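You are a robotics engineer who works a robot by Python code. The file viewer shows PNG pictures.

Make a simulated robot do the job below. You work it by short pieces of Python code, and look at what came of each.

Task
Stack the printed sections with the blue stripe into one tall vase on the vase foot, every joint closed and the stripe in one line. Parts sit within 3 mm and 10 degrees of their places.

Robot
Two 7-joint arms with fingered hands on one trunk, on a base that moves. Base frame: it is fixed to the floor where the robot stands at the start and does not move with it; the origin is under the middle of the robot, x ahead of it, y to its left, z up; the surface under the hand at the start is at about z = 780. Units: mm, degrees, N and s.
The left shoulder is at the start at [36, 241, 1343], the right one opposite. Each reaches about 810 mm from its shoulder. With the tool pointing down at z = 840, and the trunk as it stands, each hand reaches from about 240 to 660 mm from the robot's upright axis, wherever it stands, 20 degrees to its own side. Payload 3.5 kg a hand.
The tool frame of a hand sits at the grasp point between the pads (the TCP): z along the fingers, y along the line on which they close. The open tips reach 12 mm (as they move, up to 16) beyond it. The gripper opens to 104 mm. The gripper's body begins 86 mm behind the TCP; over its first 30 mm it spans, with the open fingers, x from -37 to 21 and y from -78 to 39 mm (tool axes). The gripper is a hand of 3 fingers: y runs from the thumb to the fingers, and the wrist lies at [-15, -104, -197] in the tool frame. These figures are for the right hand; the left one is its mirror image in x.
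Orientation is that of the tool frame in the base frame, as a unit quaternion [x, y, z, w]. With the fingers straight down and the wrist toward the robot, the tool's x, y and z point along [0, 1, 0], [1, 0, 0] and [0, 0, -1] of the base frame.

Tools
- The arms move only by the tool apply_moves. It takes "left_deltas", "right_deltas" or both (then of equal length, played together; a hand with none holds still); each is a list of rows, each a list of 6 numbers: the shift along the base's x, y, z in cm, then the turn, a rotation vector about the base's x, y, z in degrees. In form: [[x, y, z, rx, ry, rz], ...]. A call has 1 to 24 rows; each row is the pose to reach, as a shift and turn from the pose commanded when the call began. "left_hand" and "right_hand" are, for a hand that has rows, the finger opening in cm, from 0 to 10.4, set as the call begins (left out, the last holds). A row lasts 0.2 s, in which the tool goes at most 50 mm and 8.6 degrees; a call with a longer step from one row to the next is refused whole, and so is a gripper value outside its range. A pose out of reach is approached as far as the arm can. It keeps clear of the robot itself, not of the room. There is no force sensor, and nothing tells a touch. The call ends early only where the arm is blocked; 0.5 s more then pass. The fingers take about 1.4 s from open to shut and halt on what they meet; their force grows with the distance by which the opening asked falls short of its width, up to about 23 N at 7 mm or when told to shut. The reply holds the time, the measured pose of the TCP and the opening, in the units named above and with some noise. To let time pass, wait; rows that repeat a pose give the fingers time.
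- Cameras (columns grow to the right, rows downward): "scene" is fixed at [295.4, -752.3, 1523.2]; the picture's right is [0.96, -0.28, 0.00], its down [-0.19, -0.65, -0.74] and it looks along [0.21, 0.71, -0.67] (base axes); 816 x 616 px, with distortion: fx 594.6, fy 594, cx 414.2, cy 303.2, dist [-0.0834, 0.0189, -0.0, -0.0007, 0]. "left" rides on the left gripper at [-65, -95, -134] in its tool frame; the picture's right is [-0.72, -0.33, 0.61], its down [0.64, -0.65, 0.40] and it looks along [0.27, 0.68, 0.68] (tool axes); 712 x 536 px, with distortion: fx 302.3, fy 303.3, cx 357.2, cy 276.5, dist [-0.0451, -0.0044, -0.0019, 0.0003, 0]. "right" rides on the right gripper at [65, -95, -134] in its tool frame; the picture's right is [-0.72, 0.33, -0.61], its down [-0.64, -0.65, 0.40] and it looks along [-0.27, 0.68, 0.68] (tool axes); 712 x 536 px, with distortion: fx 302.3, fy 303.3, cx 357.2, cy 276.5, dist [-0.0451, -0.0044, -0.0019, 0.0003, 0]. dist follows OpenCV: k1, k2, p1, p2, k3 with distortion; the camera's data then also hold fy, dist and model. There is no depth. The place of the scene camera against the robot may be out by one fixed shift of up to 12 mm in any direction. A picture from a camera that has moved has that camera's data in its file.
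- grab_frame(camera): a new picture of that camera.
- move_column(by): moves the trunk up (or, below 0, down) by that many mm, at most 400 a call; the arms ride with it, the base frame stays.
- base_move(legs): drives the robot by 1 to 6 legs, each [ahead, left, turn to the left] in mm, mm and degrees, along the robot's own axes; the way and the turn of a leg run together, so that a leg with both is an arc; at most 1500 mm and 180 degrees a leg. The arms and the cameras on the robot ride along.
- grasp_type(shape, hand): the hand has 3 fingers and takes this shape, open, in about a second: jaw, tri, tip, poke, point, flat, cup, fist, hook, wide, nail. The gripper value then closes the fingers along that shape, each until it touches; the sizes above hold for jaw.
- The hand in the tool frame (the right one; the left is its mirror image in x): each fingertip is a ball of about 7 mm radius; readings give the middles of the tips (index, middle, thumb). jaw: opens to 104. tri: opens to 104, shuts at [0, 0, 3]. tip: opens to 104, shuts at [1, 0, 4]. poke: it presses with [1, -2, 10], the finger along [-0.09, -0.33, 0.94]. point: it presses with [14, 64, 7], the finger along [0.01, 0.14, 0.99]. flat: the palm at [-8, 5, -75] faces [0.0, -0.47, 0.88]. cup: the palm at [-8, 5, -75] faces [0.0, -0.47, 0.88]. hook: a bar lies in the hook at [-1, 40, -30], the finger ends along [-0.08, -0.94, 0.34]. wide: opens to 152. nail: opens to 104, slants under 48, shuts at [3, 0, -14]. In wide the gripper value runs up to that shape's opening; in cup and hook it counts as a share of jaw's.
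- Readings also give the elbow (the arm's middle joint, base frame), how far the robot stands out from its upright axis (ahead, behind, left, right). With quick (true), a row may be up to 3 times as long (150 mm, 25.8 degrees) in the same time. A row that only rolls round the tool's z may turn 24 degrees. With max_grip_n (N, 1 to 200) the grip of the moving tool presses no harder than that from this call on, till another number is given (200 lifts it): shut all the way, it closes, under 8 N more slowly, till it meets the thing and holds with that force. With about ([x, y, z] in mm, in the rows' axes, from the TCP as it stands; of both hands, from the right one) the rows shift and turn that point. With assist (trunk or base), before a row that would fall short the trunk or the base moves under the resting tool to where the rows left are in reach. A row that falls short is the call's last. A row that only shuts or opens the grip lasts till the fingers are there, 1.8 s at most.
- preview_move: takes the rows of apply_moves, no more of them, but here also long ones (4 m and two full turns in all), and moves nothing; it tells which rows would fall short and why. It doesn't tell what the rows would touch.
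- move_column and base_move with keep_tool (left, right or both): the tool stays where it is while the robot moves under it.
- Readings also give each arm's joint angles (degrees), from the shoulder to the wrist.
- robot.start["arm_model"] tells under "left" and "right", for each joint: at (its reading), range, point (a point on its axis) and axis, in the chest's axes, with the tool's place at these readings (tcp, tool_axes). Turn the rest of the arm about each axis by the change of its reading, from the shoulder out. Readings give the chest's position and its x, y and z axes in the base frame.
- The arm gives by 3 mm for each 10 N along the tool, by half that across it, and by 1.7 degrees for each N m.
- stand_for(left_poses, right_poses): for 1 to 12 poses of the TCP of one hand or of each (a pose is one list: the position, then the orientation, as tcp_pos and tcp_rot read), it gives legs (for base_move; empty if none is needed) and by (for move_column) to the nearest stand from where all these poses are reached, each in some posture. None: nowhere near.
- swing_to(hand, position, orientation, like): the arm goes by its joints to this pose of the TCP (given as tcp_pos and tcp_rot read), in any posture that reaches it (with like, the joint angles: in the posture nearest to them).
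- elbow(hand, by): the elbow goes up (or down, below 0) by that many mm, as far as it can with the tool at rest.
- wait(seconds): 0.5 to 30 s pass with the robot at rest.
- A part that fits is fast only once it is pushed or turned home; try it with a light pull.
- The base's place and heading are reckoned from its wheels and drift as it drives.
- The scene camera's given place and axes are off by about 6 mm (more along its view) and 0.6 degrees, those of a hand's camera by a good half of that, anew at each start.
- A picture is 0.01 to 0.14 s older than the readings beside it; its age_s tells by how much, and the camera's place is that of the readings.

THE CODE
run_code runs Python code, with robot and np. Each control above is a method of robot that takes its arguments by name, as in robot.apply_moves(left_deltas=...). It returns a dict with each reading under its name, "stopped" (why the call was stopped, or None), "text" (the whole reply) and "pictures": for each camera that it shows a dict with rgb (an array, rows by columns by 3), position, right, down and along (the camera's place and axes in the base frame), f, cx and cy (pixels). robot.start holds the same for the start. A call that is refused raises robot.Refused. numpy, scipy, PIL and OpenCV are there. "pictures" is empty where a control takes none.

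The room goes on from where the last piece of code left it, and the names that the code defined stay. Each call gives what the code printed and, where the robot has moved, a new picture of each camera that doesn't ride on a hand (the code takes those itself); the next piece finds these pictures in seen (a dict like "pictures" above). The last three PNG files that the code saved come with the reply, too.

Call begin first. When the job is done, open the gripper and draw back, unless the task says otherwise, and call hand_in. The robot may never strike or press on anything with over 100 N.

Request:
begin()

```text
The code runs in /workdir/runs/start0.
t: 0.0
left_tcp_pos: [491.0, 314.0, 1062.9]
left_tcp_rot: [0.707, 0.707, 0.0, 0.0]
left_gripper_width: 103.9
left_shape: jaw
left_fingertips: [[-6.2, 57.8, 2.5], [10.4, 58.8, 4.4], [0.3, -59.3, 2.9]]
left_joint angles: [24.1, 31.0, -6.0, 112.4, 27.8, -91.3, 16.3]
left_elbow: [160.1, 394.8, 1111.6]
right_tcp_pos: [540.8, -111.2, 1102.8]
right_tcp_rot: [0.707, 0.707, 0.0, 0.0]
right_gripper_width: 103.4
right_shape: jaw
right_fingertips: [[5.7, 57.9, 3.7], [-10.8, 59.3, 4.5], [-1.4, -59.1, 2.1]]
right_joint angles: [49.8, 14.6, -38.6, 99.3, 18.0, -98.1, 40.0]
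right_elbow: [269.1, -298.2, 1158.6]
trunk travel left (down, up): [-438.0, 316.0]
robot x, y, heading: [-2.1, 2.3, -0.1]
stands out: [618.0, 240.0, 463.0, 368.0]
chest position: [15.8, 0.1, 1344.6]
chest axes: [[0.999, 0.0, -0.0438], [0.0, 1.0, 0.0], [0.0438, 0.0, 0.999]]
at 0 s; pictures: scene
```

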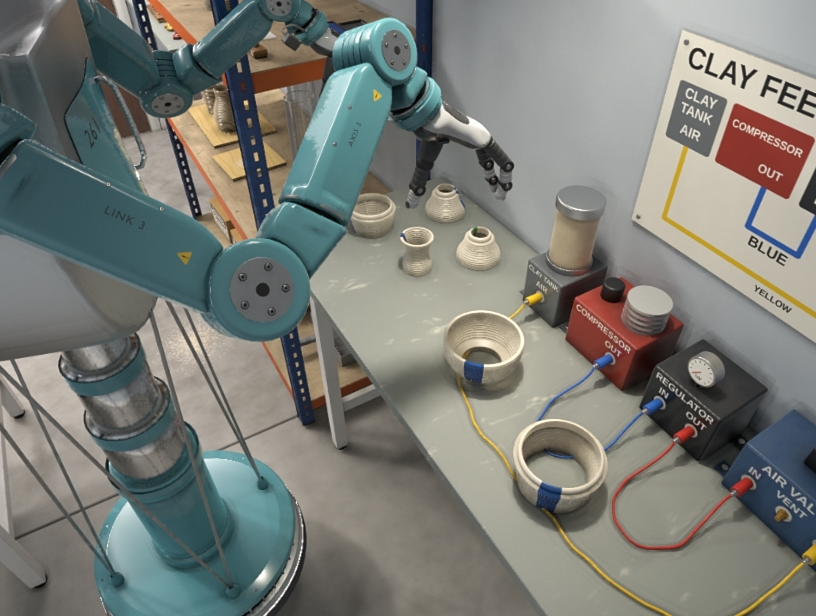

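```python
from PIL import Image
import cv2
print(robot.start.keys())
print(robot.start['text'])
print(robot.start['arm_model'])
def save(p,name,scale=1,crop=None):
    im=Image.fromarray(p['rgb'])
    if crop: im=im.crop(crop)
    if scale!=1: im=im.resize((int(im.width*scale),int(im.height*scale)),Image.LANCZOS)
    im.save(name)
l=robot.grab_frame(camera='left'); r=robot.grab_frame(camera='right')
print(l.keys()); print(l['text'])
pl=l['pictures']['left']; pr=r['pictures']['right']
print({k:v for k,v in pl.items() if k!='rgb'})
save(pl,'l.png',1.5); save(pr,'r.png',1.5)
save(robot.start['pictures']['scene'],'s.png',3,(330,160,640,540))
```

```text
dict_keys(['stopped', 'text', 't', 'left_tcp_pos', 'left_tcp_rot', 'left_gripper_width', 'left_shape', 'left_fingertips', 'left_joint angles', 'left_elbow', 'right_tcp_pos', 'right_tcp_rot', 'right_gripper_width', 'right_shape', 'right_fingertips', 'right_joint angles', 'right_elbow', 'trunk travel left (down, up)', 'robot x, y, heading', 'stands out', 'chest position', 'chest axes', 'pictures', 'arm_model'])
t: 0.0
left_tcp_pos: [491.0, 314.0, 1062.9]
left_tcp_rot: [0.707, 0.707, 0.0, 0.0]
left_gripper_width: 103.9
left_shape: jaw
left_fingertips: [[-6.2, 57.8, 2.5], [10.4, 58.8, 4.4], [0.3, -59.3, 2.9]]
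left_joint angles: [24.1, 31.0, -6.0, 112.4, 27.8, -91.3, 16.3]
left_elbow: [160.1, 394.8, 1111.6]
right_tcp_pos: [540.8, -111.2, 1102.8]
right_tcp_rot: [0.707, 0.707, 0.0, 0.0]
right_gripper_width: 103.4
right_shape: jaw
right_fingertips: [[5.7, 57.9, 3.7], [-10.8, 59.3, 4.5], [-1.4, -59.1, 2.1]]
right_joint angles: [49.8, 14.6, -38.6, 99.3, 18.0, -98.1, 40.0]
right_elbow: [269.1, -298.2, 1158.6]
trunk travel left (down, up): [-438.0, 316.0]
robot x, y, heading: [-2.1, 2.3, -0.1]
stands out: [618.0, 240.0, 463.0, 368.0]
chest position: [15.8, 0.1, 1344.6]
chest axes: [[0.999, 0.0, -0.0438], [0.0, 1.0, 0.0], [0.0438, 0.0, 0.999]]
{'left': {'at': [24.14, 31.03, -6.05, 112.42, 27.8, -91.32, 16.27], 'range': [[-66.0, 170.0], [-23.0, 147.0], [-147.0, 147.0], [2.0, 144.0], [-164.0, 164.0], [-115.0, 115.0], [-172.0, 172.0]], 'point': [[20.0, 173.5, 0.0], [20.0, 240.5, 0.0], [51.7, 287.2, -70.8], [152.4, 393.4, -225.6], [236.6, 381.1, -186.5], [374.0, 328.1, -67.5], [409.0, 328.1, -110.0]], 'axis': [[0.0, -1.0, 0.0], [0.9126, 0.0, 0.4089], [-0.3504, -0.5154, 0.782], [0.1134, -0.8522, -0.5108], [-0.7258, 0.28, -0.6283], [-0.2161, -0.96, -0.1782], [-0.6362, 0.0, 0.7715]], 'slides': [False, False, False, False, False, False, False], 'tcp': [486.9, 313.0, -260.0], 'tool_axes': [[0.0, 1.0, 0.0], [0.999, 0.0, 0.0438], [0.0438, 0.0, -0.999]]}, 'right': {'at': [49.84, 14.59, -38.57, 99.35, 17.98, -98.09, 39.96], 'range': [[-66.0, 170.0], [-23.0, 147.0], [-147.0, 147.0], [2.0, 144.0], [-164.0, 164.0], [-115.0, 115.0], [-172.0, 172.0]], 'point': [[20.0, -173.5, 0.0], [20.0, -240.5, 0.0], [86.9, -263.3, -56.5], [261.0, -299.1, -174.0], [329.1, -246.8, -136.7], [422.9, -126.3, -24.8], [457.9, -126.3, -67.2]], 'axis': [[0.0, -1.0, 0.0], [-0.6449, 0.0, -0.7643], [0.7396, -0.2518, -0.6241], [0.2516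, -0.7566, 0.6035], [0.4957, 0.6363, 0.591], [0.4959, -0.7661, 0.4088], [0.6361, 0.0, -0.7716]], 'slides': [False, False, False, False, False, False, False], 'tcp': [535.8, -111.2, -217.3], 'tool_axes': [[-0.0005, 1.0, -0.0004], [0.999, 0.0005, 0.0436], [0.0436, -0.0004, -0.999]]}}
dict_keys(['stopped', 'text', 'taken', 'pictures'])
taken
{'position': array([ 394.8,  248.2, 1196.4]), 'right': array([-0.3251, -0.7196, -0.6134]), 'down': array([-0.6531,  0.6401, -0.4047]), 'along': array([ 0.684 ,  0.2691, -0.678 ]), 'f': 302.3, 'cx': 357.2, 'cy': 276.5, 'fy': 303.3, 'dist': array([-0.0451, -0.0044, -0.0019,  0.0003,  0.    ]), 'model': 'radial', 'age_s': 0.045}
at 0 s; pictures: l.png, r.png, s.png
```

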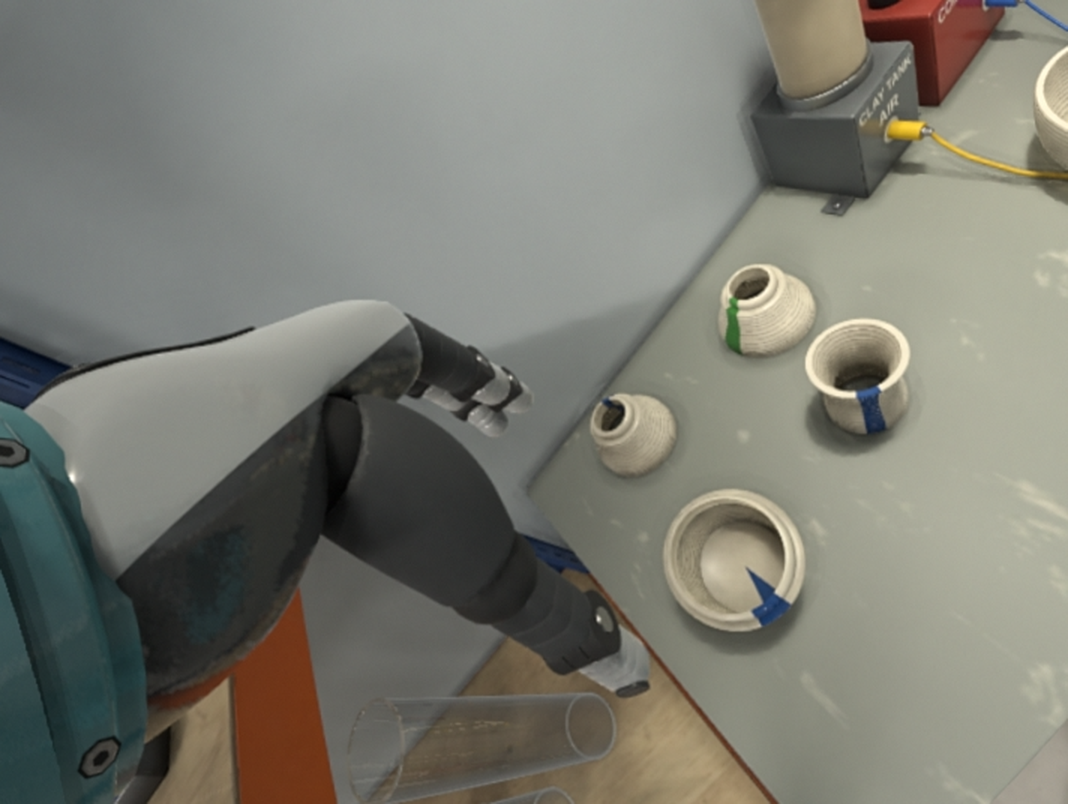

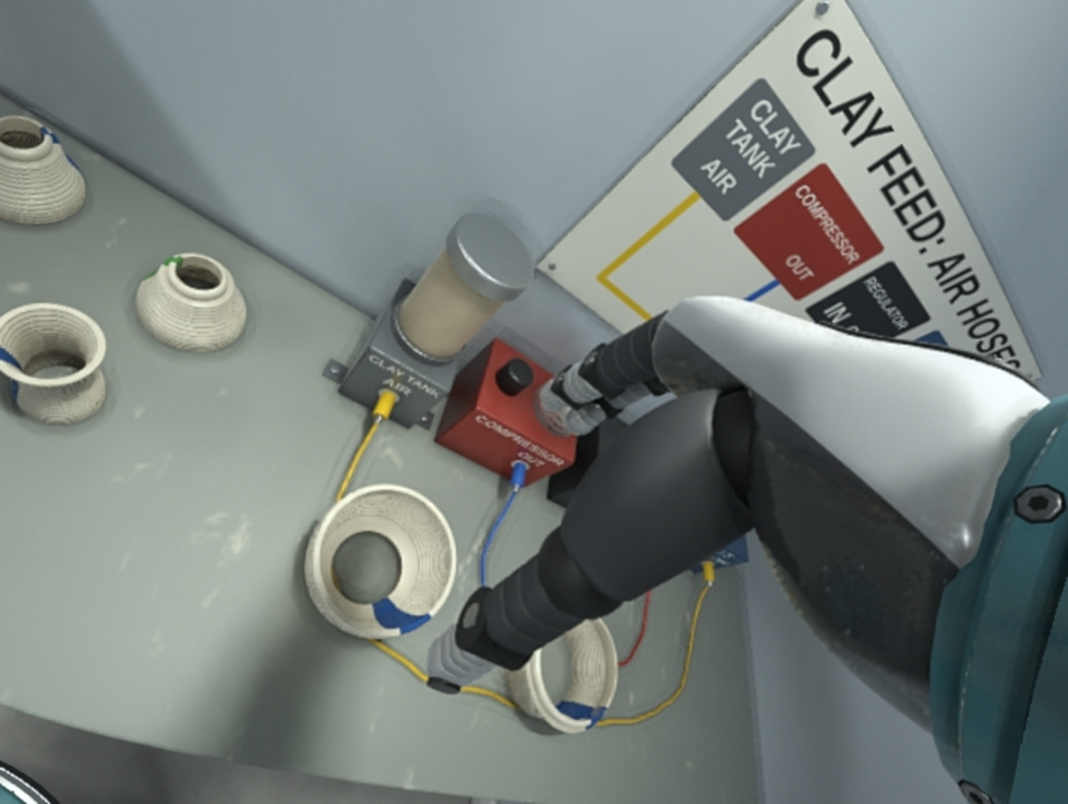

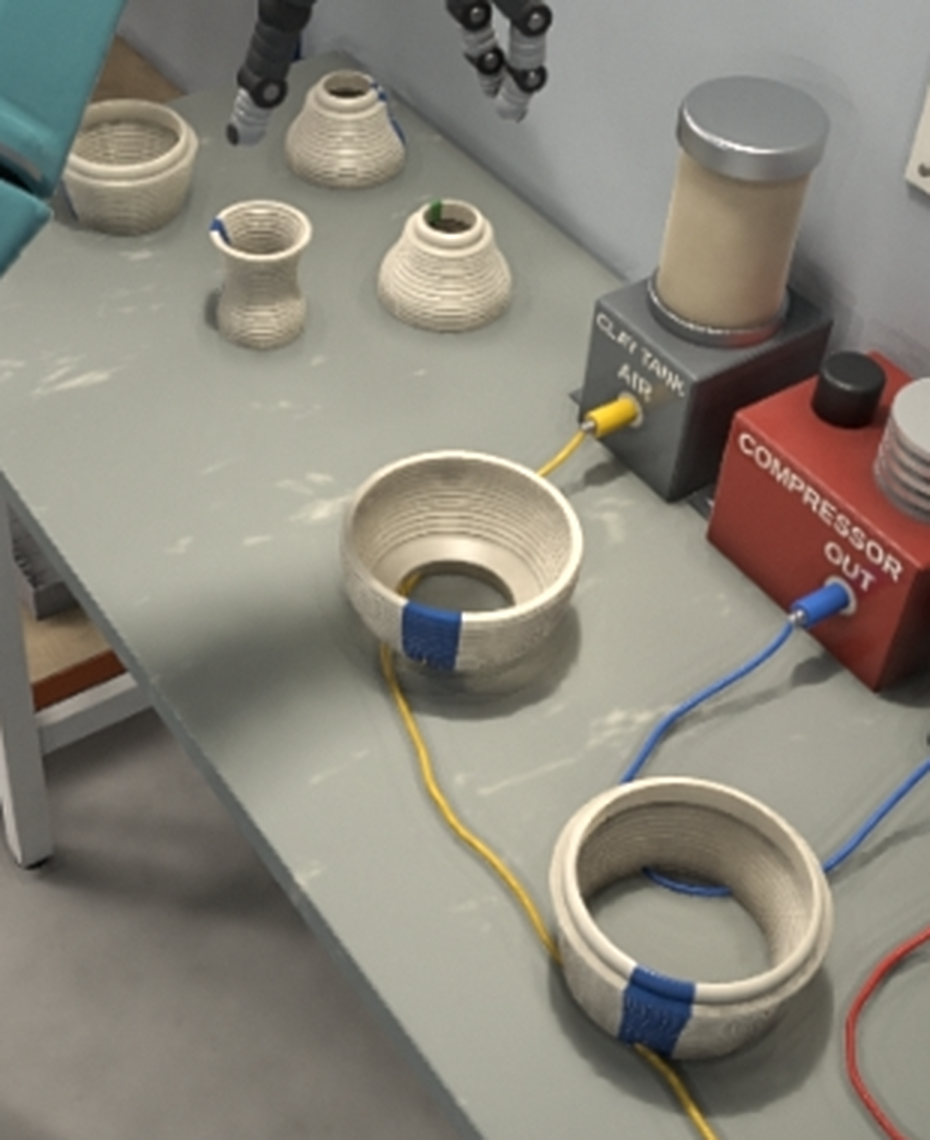

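```python
from scipy.spatial.transform import Rotation as Rot
from scipy.optimize import least_squares
def K(p): return np.array([[p['f'],0,p['cx']],[0,p.get('fy',p['f']),p['cy']],[0,0,1.]])
def Rc(p):
    M=np.array([p['right'],p['down'],p['along']],float)
    u,s,vt=np.linalg.svd(M); return u@vt
def ray(p,u,v):
    x=cv2.undistortPointsIter(np.array([[[u,v]]],float),K(p),np.array(p['dist'],float),None,None,(3,100,1e-9))[0,0]
    d=Rc(p).T@np.array([x[0],x[1],1.]); return d/np.linalg.norm(d)
def onz(p,u,v,z):
    d=ray(p,u,v); o=np.array(p['position']); return o+d*(z-o[2])/d[2]
def proj(p,X):
    X=np.atleast_2d(np.array(X,float)); Y=(X-np.array(p['position']))@Rc(p).T
    return cv2.projectPoints(Y,np.zeros(3),np.zeros(3),K(p),np.array(p['dist'],float))[0][:,0]
def tri(obs):
    A=np.zeros((3,3));b=np.zeros(3)
    for p,u,v in obs:
        d=ray(p,u,v);M=np.eye(3)-np.outer(d,d);A+=M;b+=M@np.array(p['position'])
    X=np.linalg.solve(A,b)
    return X,[np.round(proj(p,X)[0]-[u,v],1) for p,u,v in obs]
np.set_printoptions(precision=1,suppress=True,linewidth=150)
ps=robot.start['pictures']['scene']
def S(u,v): return (ps,330+u/3,160+v/3)
def L(u,v): return (pl,u/1.5,v/1.5)
def R_(u,v): return (pr,u/1.5,v/1.5)
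print('foot top',tri([S(125,135),L(733,560)]))
print('blue cone top',tri([S(350,85),L(612,413),R_(17,132)]))
print('green cone top',tri([S(455,217),L(750,283),R_(197,272)]))
print('neck top',tri([S(262,230),L(857,358),R_(50,345)]))
print('bowl top',tri([S(462,535),R_(383,560)]))
print('ring top',tri([S(692,885),R_(570,673)]))
for nm,pts in dict(bowl=[(345,535),(582,535)],ring=[(565,890),(820,890)],neck=[(212,230),(311,230)]).items():
    a,b=[onz(*S(*q),850) for q in pts]; print(nm,a,b,np.linalg.norm(a-b))
print('table edge',onz(*S(0,470),780),onz(*S(480,1135),780),onz(*S(335,55),780),onz(*S(620,285),780))
```

```text
foot top (array([505.5, 301.8, 833.2]), [array([-0.1,  0. ]), array([-0.2, -0.2])])
blue cone top (array([679.6, 315.2, 843.2]), [array([ 1. , -2.4]), array([-0.2,  1.1]), array([0.7, 4.7])])
green cone top (array([693.5, 140.7, 840.7]), [array([ 0.6, -2.1]), array([-0.6,  1.5]), array([1.5, 3.5])])
neck top (array([563.2, 142.9, 853.8]), [array([ 1.6, -1.9]), array([-0.5,  1.6]), array([-0.2,  4.2])])
bowl top (array([ 589.3, -138.2,  837.4]), [array([-0.3,  0.1]), array([ 0.3, -0.4])])
ring top (array([ 606.3, -373.5,  834.9]), [array([-3.3,  1.5]), array([ 1.7, -2.8])])
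bowl [ 525.1 -132.1  850. ] [ 645.7 -167.1  850. ] 125.55293516912445
ring [ 549.7 -367.2  850. ] [ 658.3 -400.   850. ] 113.45355459376202
neck [529.1 151.7 850. ] [590.2 134.1 850. ] 63.54496970650423
table edge [365.4  42.6 780. ] [ 490.9 -432.8  780. ] [712.5 452.  780. ] [805.2 107.2 780. ]
at 0 s; pictures: none, as the robot has not moved
```

```python
state={k:v for k,v in robot.start.items() if k!='pictures'}
def upd(r):
    for k,v in r.items():
        if k!='pictures': state[k]=v
    if r.get('stopped'): print('STOPPED:',r['stopped'])
    return r
def pose(h): return np.array(state[h+'_tcp_pos'],float), Rot.from_quat(state[h+'_tcp_rot'])
def show(h):
    p,R=pose(h); M=R.as_matrix()
    print(h,'t',state['t'],'pos',p,'y',np.round(M[:,1],3).tolist(),'z',np.round(M[:,2],3).tolist(),'w',state[h+'_gripper_width'],'q',state[h+'_joint angles'],'elb',state[h+'_elbow'])
def rows_to(p0,R0,p1,R1,step=30,astep=7):
    d=np.array(p1,float)-p0; rv=(R1*R0.inv()).as_rotvec(degrees=True)
    n=max(1,int(np.ceil(max(np.linalg.norm(d)/step,np.linalg.norm(rv)/astep))))
    return d,rv,n
def go(h,p1=None,R1=None,step=30,astep=7,grip=None,**kw):
    p0,R0=pose(h)
    if p1 is None: p1=p0
    if R1 is None: R1=R0
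    d,rv,n=rows_to(p0,R0,p1,R1,step,astep)
    done=0
    while done<n:
        m=min(24,n-done)
        rows=[list(map(float,np.r_[d*(i+1)/n/10,rv*(i+1)/n])) for i in range(m)]
        a={h+'_deltas':rows}
        if grip is not None: a[h+'_hand']=grip/10
        r=upd(robot.apply_moves(**a,**kw)); done+=m
        if r['stopped']: break
    return r
def rel(h,d=(0,0,0),rv=(0,0,0),n=1,grip=None,hold=0,**kw):
    d=np.array(d,float);rv=np.array(rv,float)
    rows=[list(map(float,np.r_[d*(i+1)/n/10,rv*(i+1)/n])) for i in range(n)]
    rows+= [rows[-1]]*hold
    a={h+'_deltas':rows}
    if grip is not None: a[h+'_hand']=grip/10
    return upd(robot.apply_moves(**a,**kw))
def prev(h,p1,R1,n=6):
    p0,R0=pose(h); d,rv,_=rows_to(p0,R0,p1,R1)
    rows=[list(map(float,np.r_[d*(i+1)/n/10,rv*(i+1)/n])) for i in range(n)]
    r=robot.preview_move(**{h+'_deltas':rows}); print(r['text']); return r
DOWN=Rot.from_matrix(np.array([[0,1,0],[1,0,0],[0,0,-1.]]).T)
def Rz(a): return Rot.from_euler('z',a,degrees=True)
def Ry(a): return Rot.from_euler('y',a,degrees=True)
def Rx(a): return Rot.from_euler('x',a,degrees=True)
pics={}
def snap(c,name=None):
    p=robot.grab_frame(camera=c)['pictures'][c]
    if name: pics[name]=p
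    return p
pics['l0']=pl;pics['r0']=pr;pics['s0']=ps
prev('right',[520,-330,1000],DOWN)
prev('left',[470,330,980],DOWN)
```

```text
every row is in reach
right fingertips at the last pose, as now bent (base frame): [[579.0, -324.0, 998.0], [580.0, -341.0, 997.0], [462.0, -330.0, 999.0]]
every row is in reach
left fingertips at the last pose, as now bent (base frame): [[528.0, 323.0, 977.0], [529.0, 340.0, 976.0], [411.0, 329.0, 978.0]]
at 0 s; pictures: scene
```

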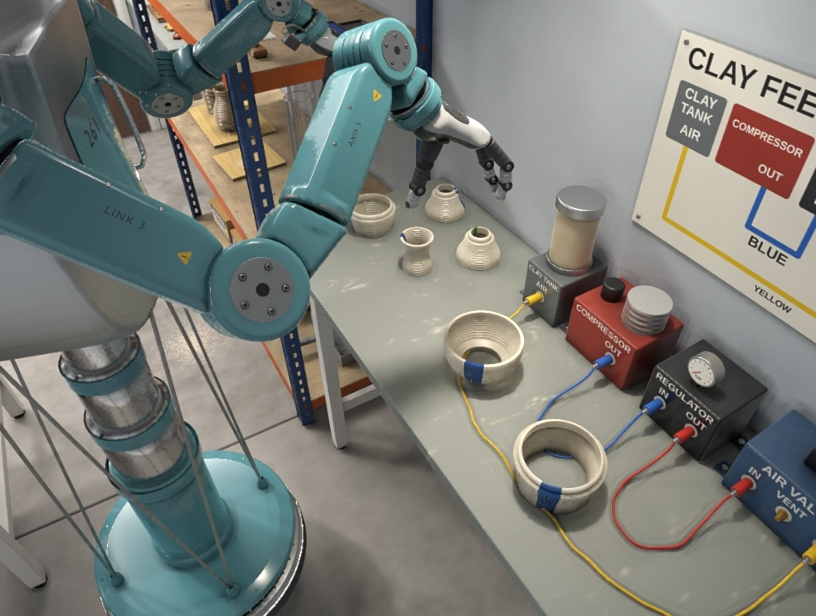

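```python
go('right',[540,-230,940],DOWN); show('right')
p=snap('right','r1'); save(p,'a.png',1.5)
go('right',[540,-450,940],DOWN); show('right')
p=snap('right','r2'); save(p,'b.png',1.5)
```

```text
right t 1.9 pos [ 539.9 -229.   938. ] y [1.0, 0.0, 0.0] z [0.0, 0.0, -1.0] w 103.4 q [30.9, 28.2, -34.3, 89.8, 19.2, -67.0, 32.5] elb [189.9, -366.1, 1112.6]
right t 4.0 pos [ 537.9 -451.9  942.5] y [1.0, 0.001, -0.001] z [-0.001, 0.001, -1.0] w 103.4 q [30.2, 48.4, -25.3, 72.7, 50.9, -50.6, 3.6] elb [155.5, -458.9, 1171.3]
at 4 s; pictures: scene, a.png, b.png
```

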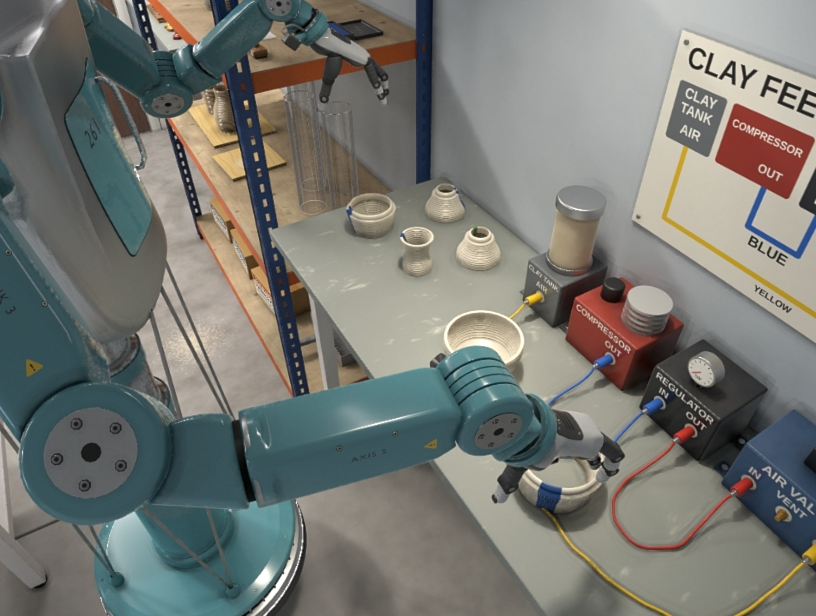

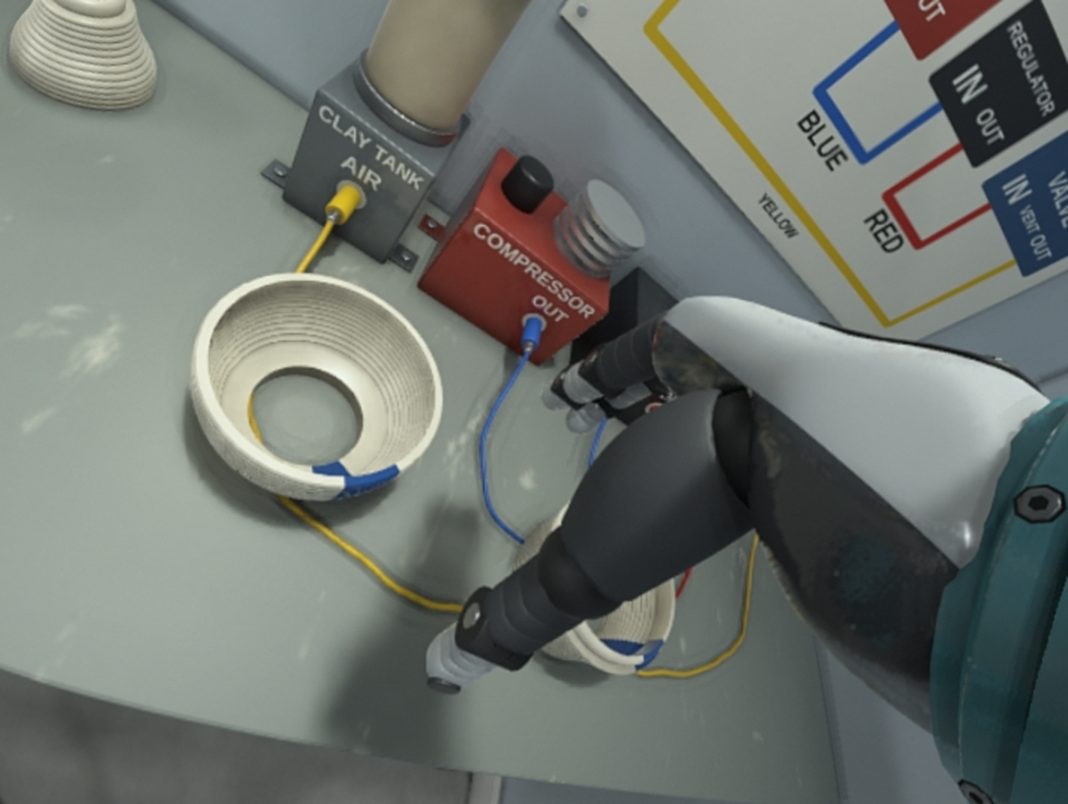

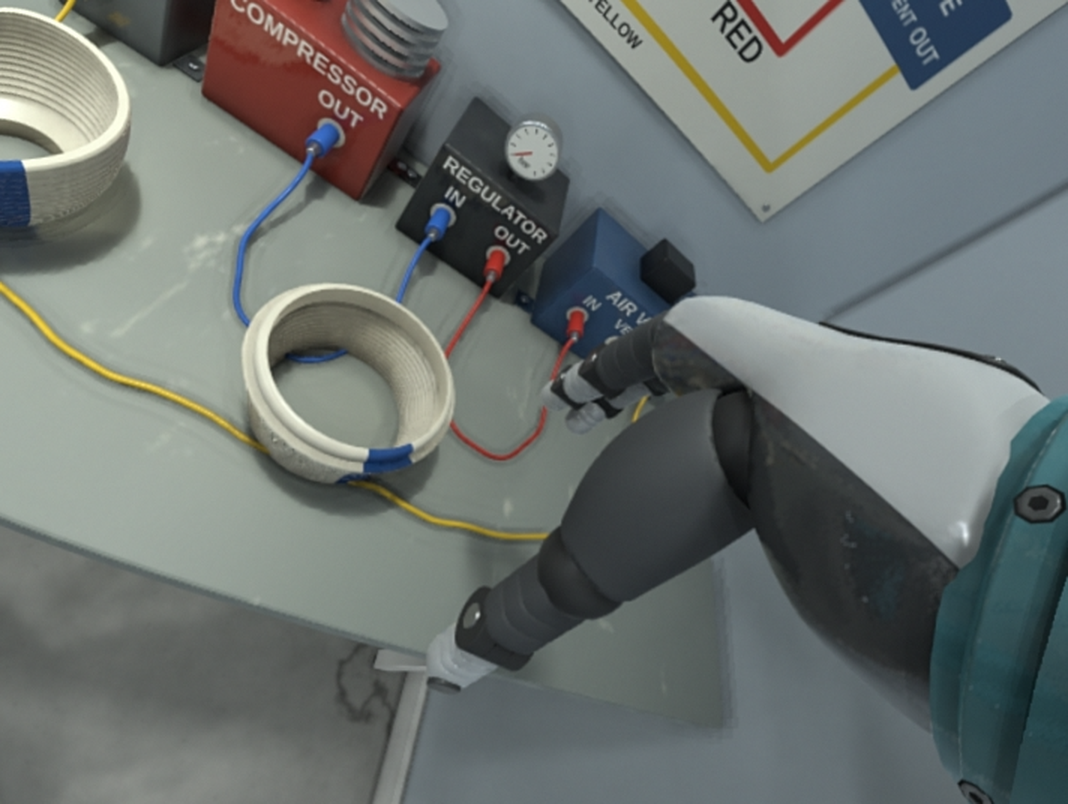

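```python
ps=seen['scene']; pics['s1']=ps
print('shelf upright foot',onz(ps,307,422,0),'table corners',onz(ps,272,229,780),onz(ps,442,178,780))
go('left',[470,330,960],DOWN); show('left')
p=snap('left','l1'); save(p,'a.png',1.5)
go('left',[570,300,960],DOWN); show('left')
p=snap('left','l2'); save(p,'b.png',1.5)
save(ps,'c.png',5,(330,170,520,290))
```

```text
shelf upright foot [283.8 421.    0. ] table corners [292.5 351.7 780. ] [713.8 453.3 780. ]
left t 5.2 pos [470.9 328.  960.3] y [1.0, 0.0, 0.0] z [0.0, 0.0, -1.0] w 103.9 q [10.3, 30.3, -5.0, 106.7, 24.5, -73.4, 13.1] elb [99.7, 391.7, 1087.5]
left t 6.4 pos [571.1 300.5 960. ] y [1.0, 0.0, -0.003] z [-0.003, 0.0, -1.0] w 103.9 q [30.7, 22.3, -13.2, 82.4, 20.7, -69.4, 9.8] elb [195.3, 348.3, 1105.4]
at 6 s; pictures: scene, a.png, b.png, c.png
```

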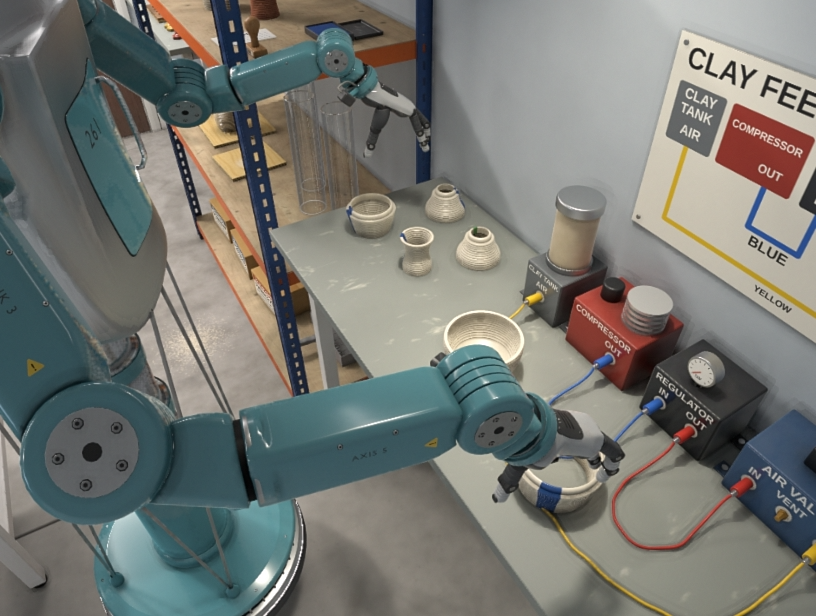

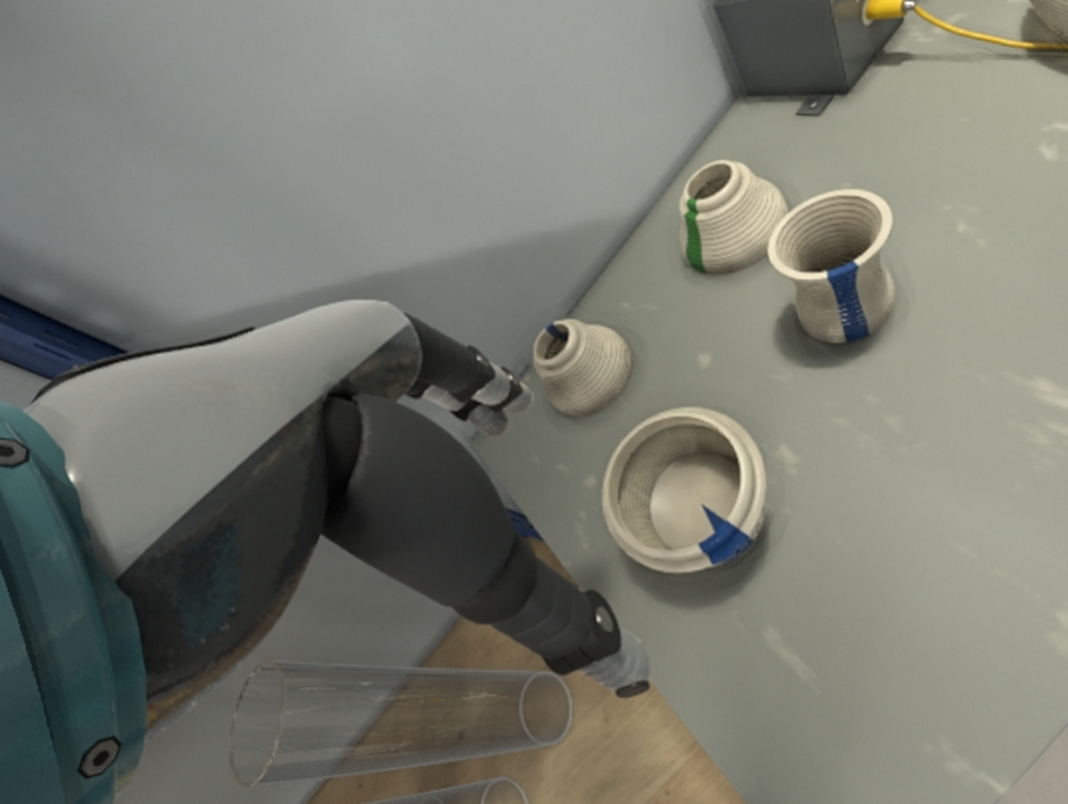

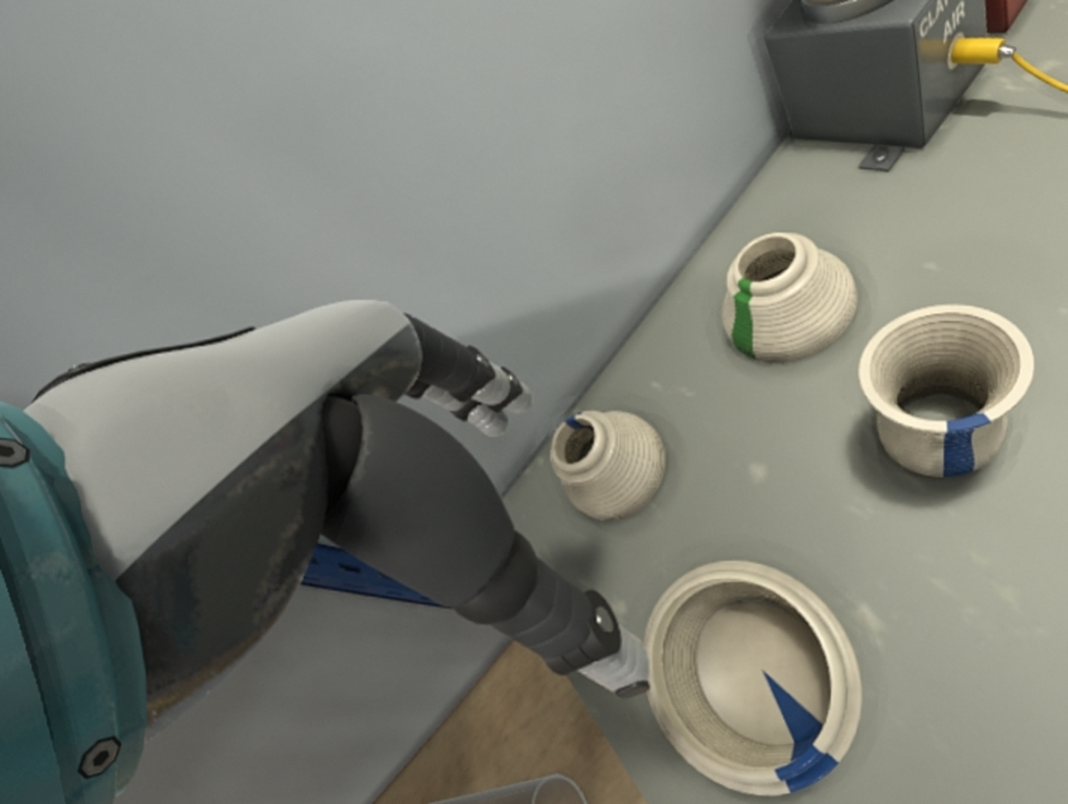

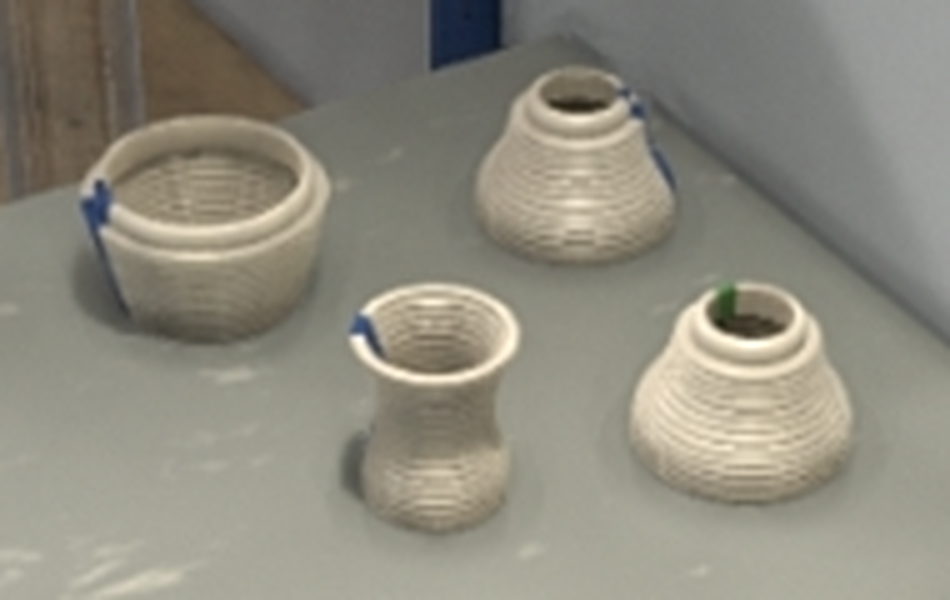

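```python
np.set_printoptions(precision=2,suppress=True,linewidth=150)
for i in range(5):
    upd(robot.wait(seconds=0.5)); p=snap('left')
    print(state['left_tcp_pos'],state['left_tcp_rot'],p['position'],np.round(p['along'],4).tolist(),state['right_tcp_pos'],state['robot x, y, heading'],state['chest position'])
save(pics['l2'],'a.png',4,(340,130,712,536))
save(pics['r1'],'b.png',5,(110,160,310,350))
save(pics['r2'],'c.png',5,(140,170,330,340))
```

```text
[570.8, 300.6, 959.8] [0.707, 0.707, 0.0, 0.0] [ 473.3  236.3 1094.5] [0.6849, 0.2689, -0.6772] [538.2, -450.7, 941.7] [-2.1, 2.3, -0.1] [15.3, -0.2, 1342.7]
[570.7, 300.7, 959.8] [0.707, 0.707, 0.0, 0.0] [ 473.3  236.3 1094.4] [0.6847, 0.269, -0.6773] [538.3, -450.7, 941.6] [-2.1, 2.3, -0.1] [15.3, -0.2, 1342.7]
[570.7, 300.7, 959.8] [0.707, 0.707, 0.0, 0.0] [ 473.3  236.4 1094.5] [0.6847, 0.269, -0.6773] [538.3, -450.8, 941.6] [-2.1, 2.3, -0.1] [15.4, -0.2, 1342.7]
[570.7, 300.7, 959.8] [0.707, 0.707, 0.0, 0.0] [ 473.3  236.3 1094.5] [0.6847, 0.269, -0.6773] [538.3, -450.8, 941.6] [-2.1, 2.3, -0.1] [15.4, -0.2, 1342.7]
[570.7, 300.6, 959.8] [0.707, 0.707, 0.0, 0.0] [ 473.3  236.3 1094.5] [0.6847, 0.2689, -0.6773] [538.3, -450.7, 941.6] [-2.1, 2.3, -0.1] [15.4, -0.2, 1342.7]
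at 9 s; pictures: scene, a.png, b.png, c.png
```

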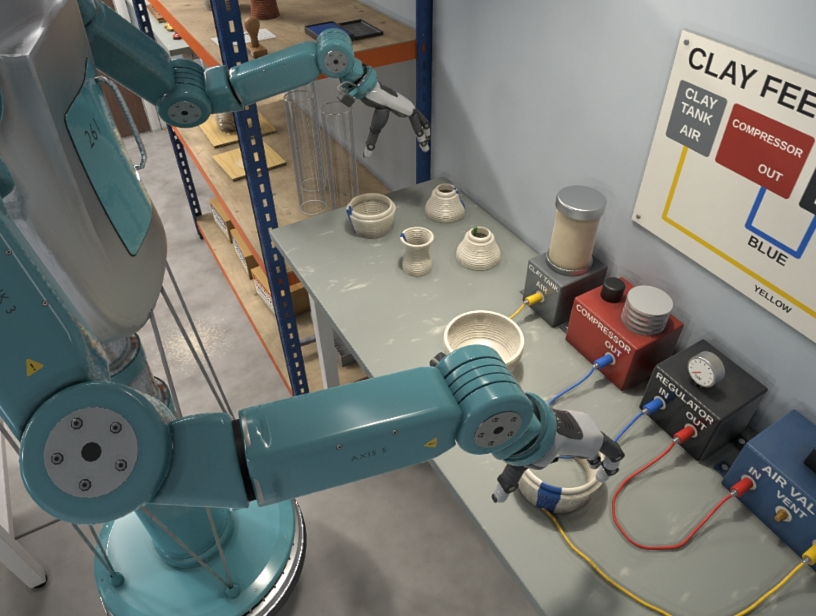

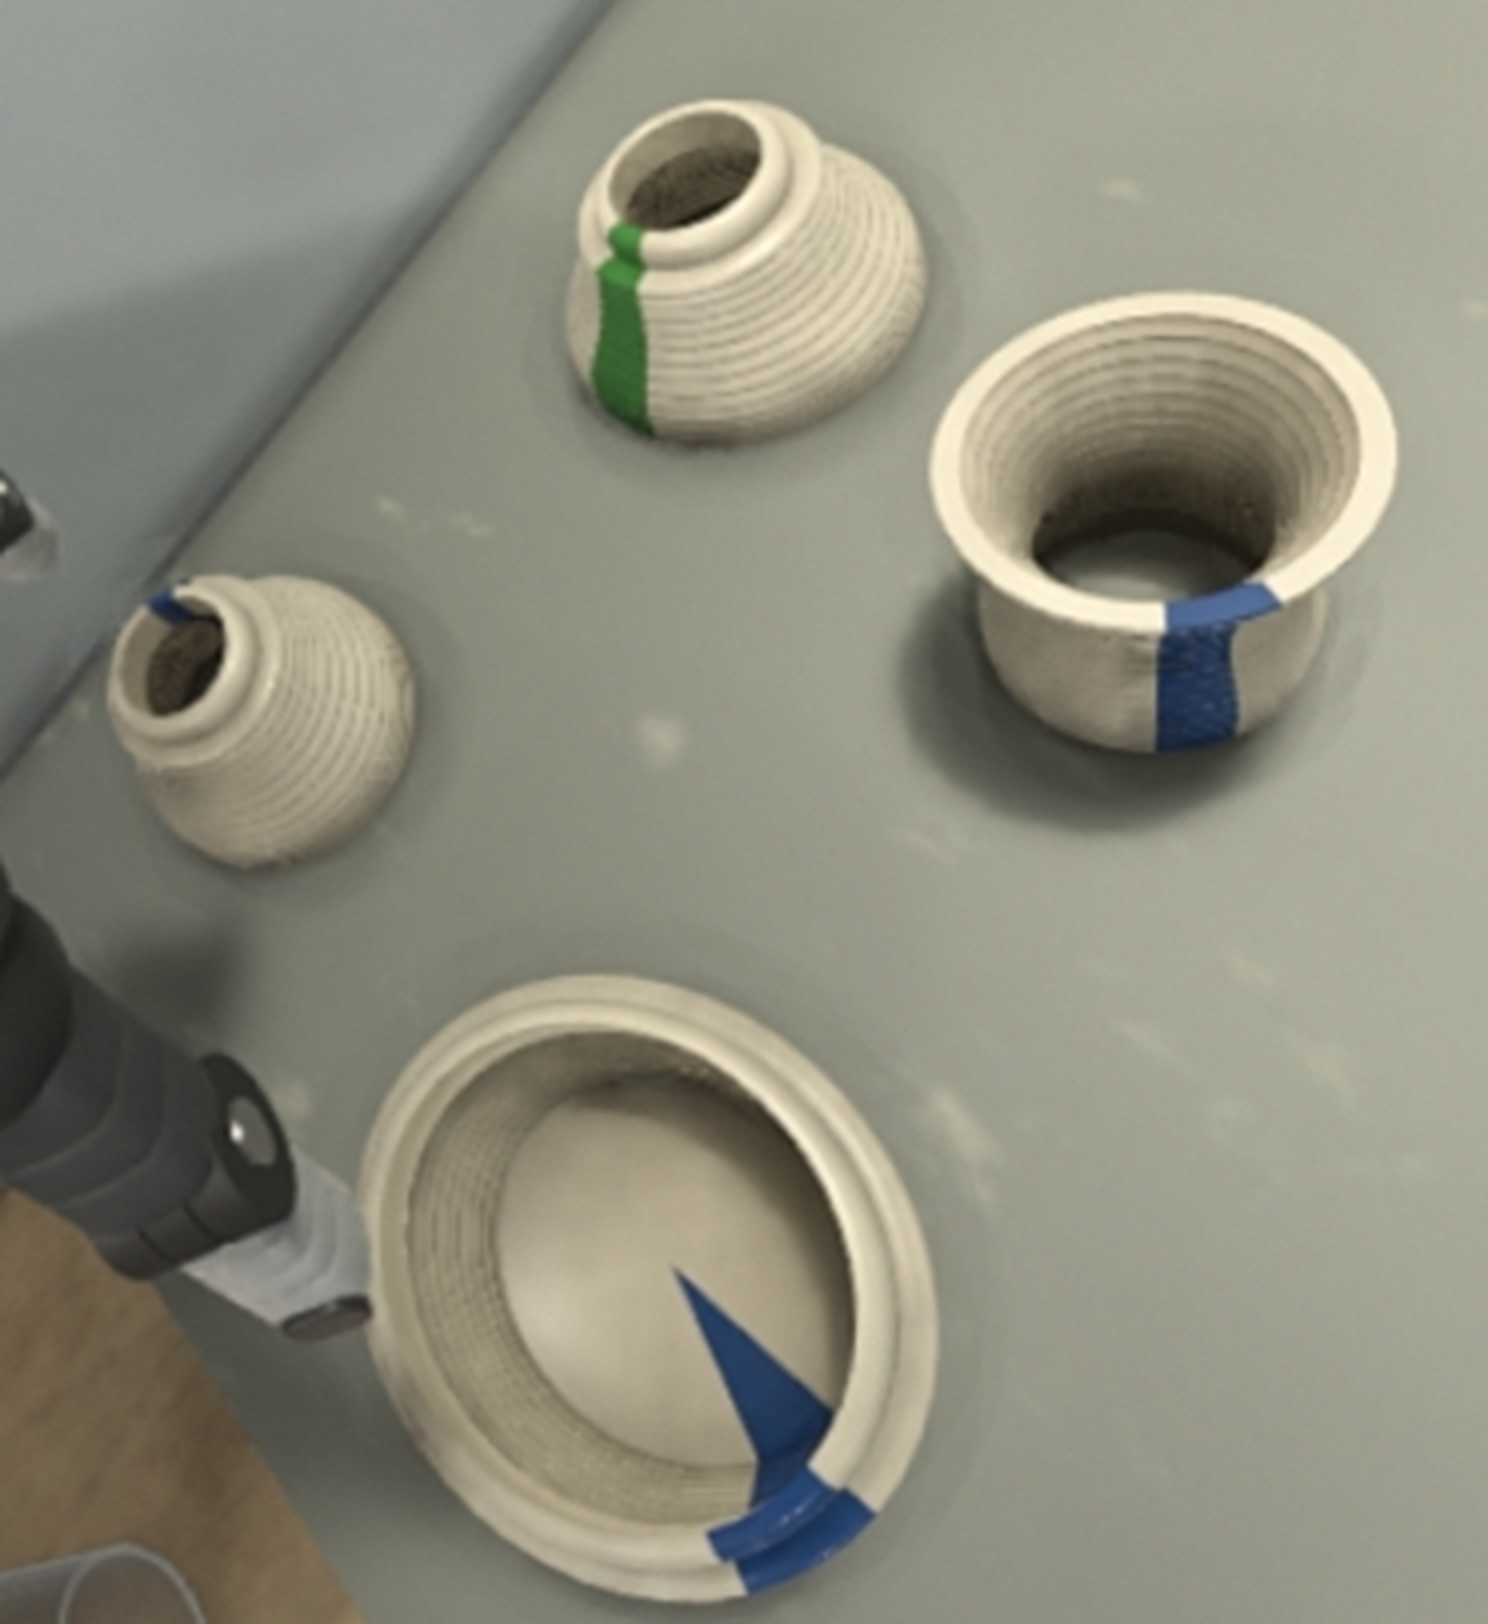

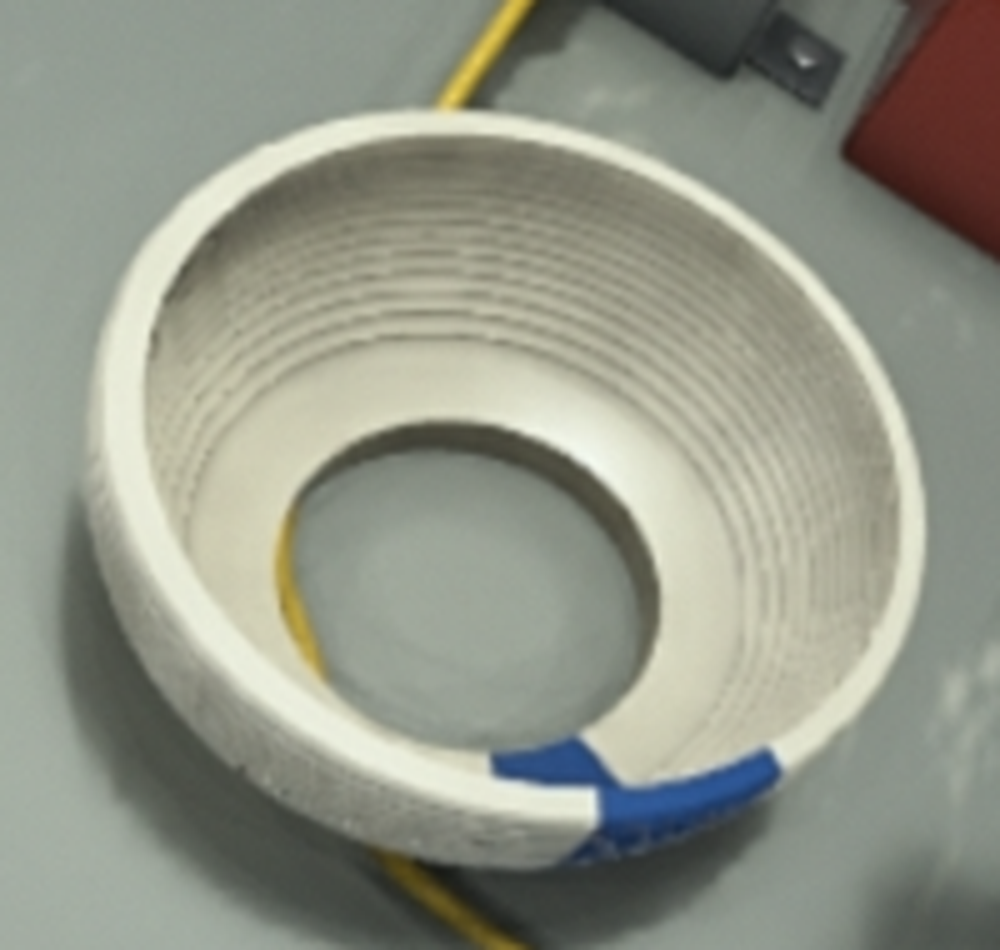

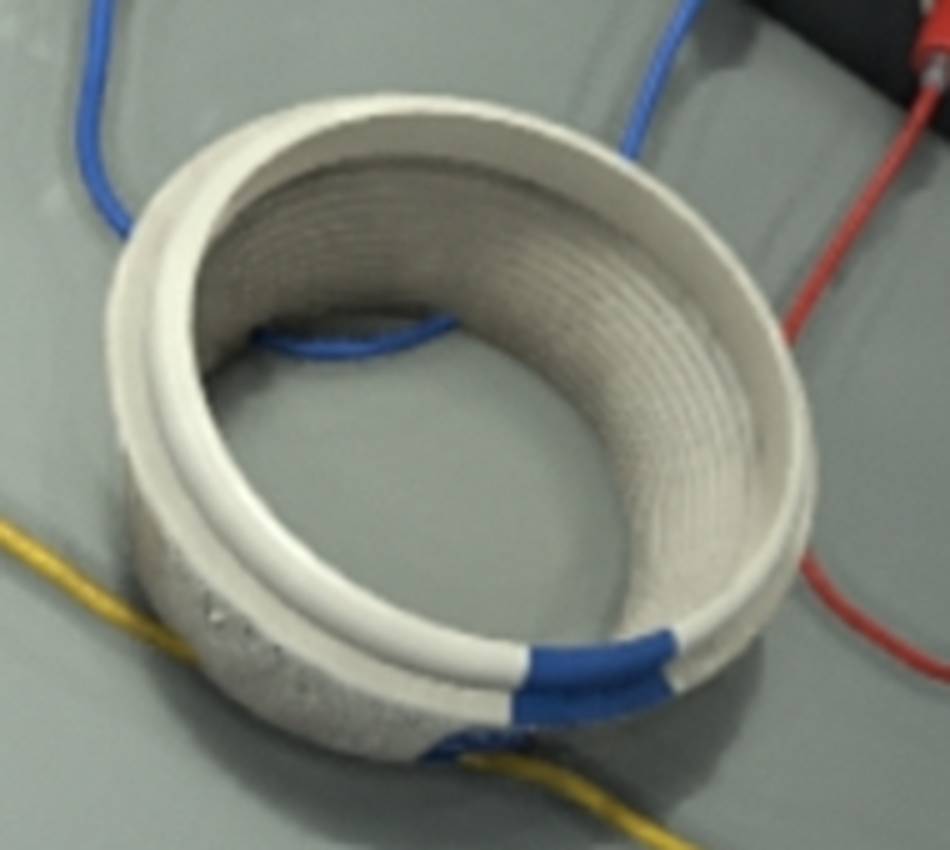

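```python
def view(h,name,p,R,**kw):
    go(h,p,R,**kw); upd(robot.wait(seconds=0.6)); show(h)
    q=snap(h,name); q['tcp']=pose(h); return q
def montage(names,fn,cols=2,scale=1):
    ims=[pics[n]['rgb'] for n in names]
    while len(ims)%cols: ims.append(np.zeros_like(ims[0]))
    im=np.vstack([np.hstack(ims[i:i+cols]) for i in range(0,len(ims),cols)])
    im=Image.fromarray(im); im.resize((int(im.width*scale),int(im.height*scale)),Image.LANCZOS).save(fn)
q=snap('left','l2'); q['tcp']=pose('left')
view('left','l3',[540,240,950],Rz(-25)*DOWN)
view('left','l4',[480,230,950],Rz(35)*DOWN)
view('left','l5',[540,180,960],Rz(65)*DOWN)
view('left','l6',[450,150,930],Rz(40)*Ry(-25)*DOWN)
montage(['l3','l4','l5','l6'],'a.png')
```

```text
left t 10.7 pos [540.1 238.5 950.1] y [0.906, -0.424, 0.003] z [0.003, -0.001, -1.0] w 103.9 q [28.4, 24.4, -18.4, 86.2, 36.6, -67.4, -10.1] elb [181.2, 359.5, 1102.0]
left t 13.6 pos [477.  230.6 949.4] y [0.817, 0.577, -0.003] z [-0.0, -0.004, -1.0] w 103.9 q [17.8, 11.7, -21.5, 103.9, -13.9, -92.6, 53.5] elb [139.8, 290.5, 1061.5]
left t 15.6 pos [541.6 181.3 959.9] y [0.427, 0.904, -0.002] z [0.002, -0.002, -1.0] w 103.9 q [38.7, -2.7, -27.0, 70.7, -23.9, -102.5, 82.9] elb [233.9, 213.9, 1113.4]
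left t 17.8 pos [448.2 151.6 932.1] y [0.697, 0.579, 0.423] z [0.322, 0.274, -0.906] w 103.9 q [17.5, 9.4, -52.9, 96.0, -44.9, -96.9, 85.0] elb [130.9, 268.6, 1055.4]
at 18 s; pictures: scene, a.png
```

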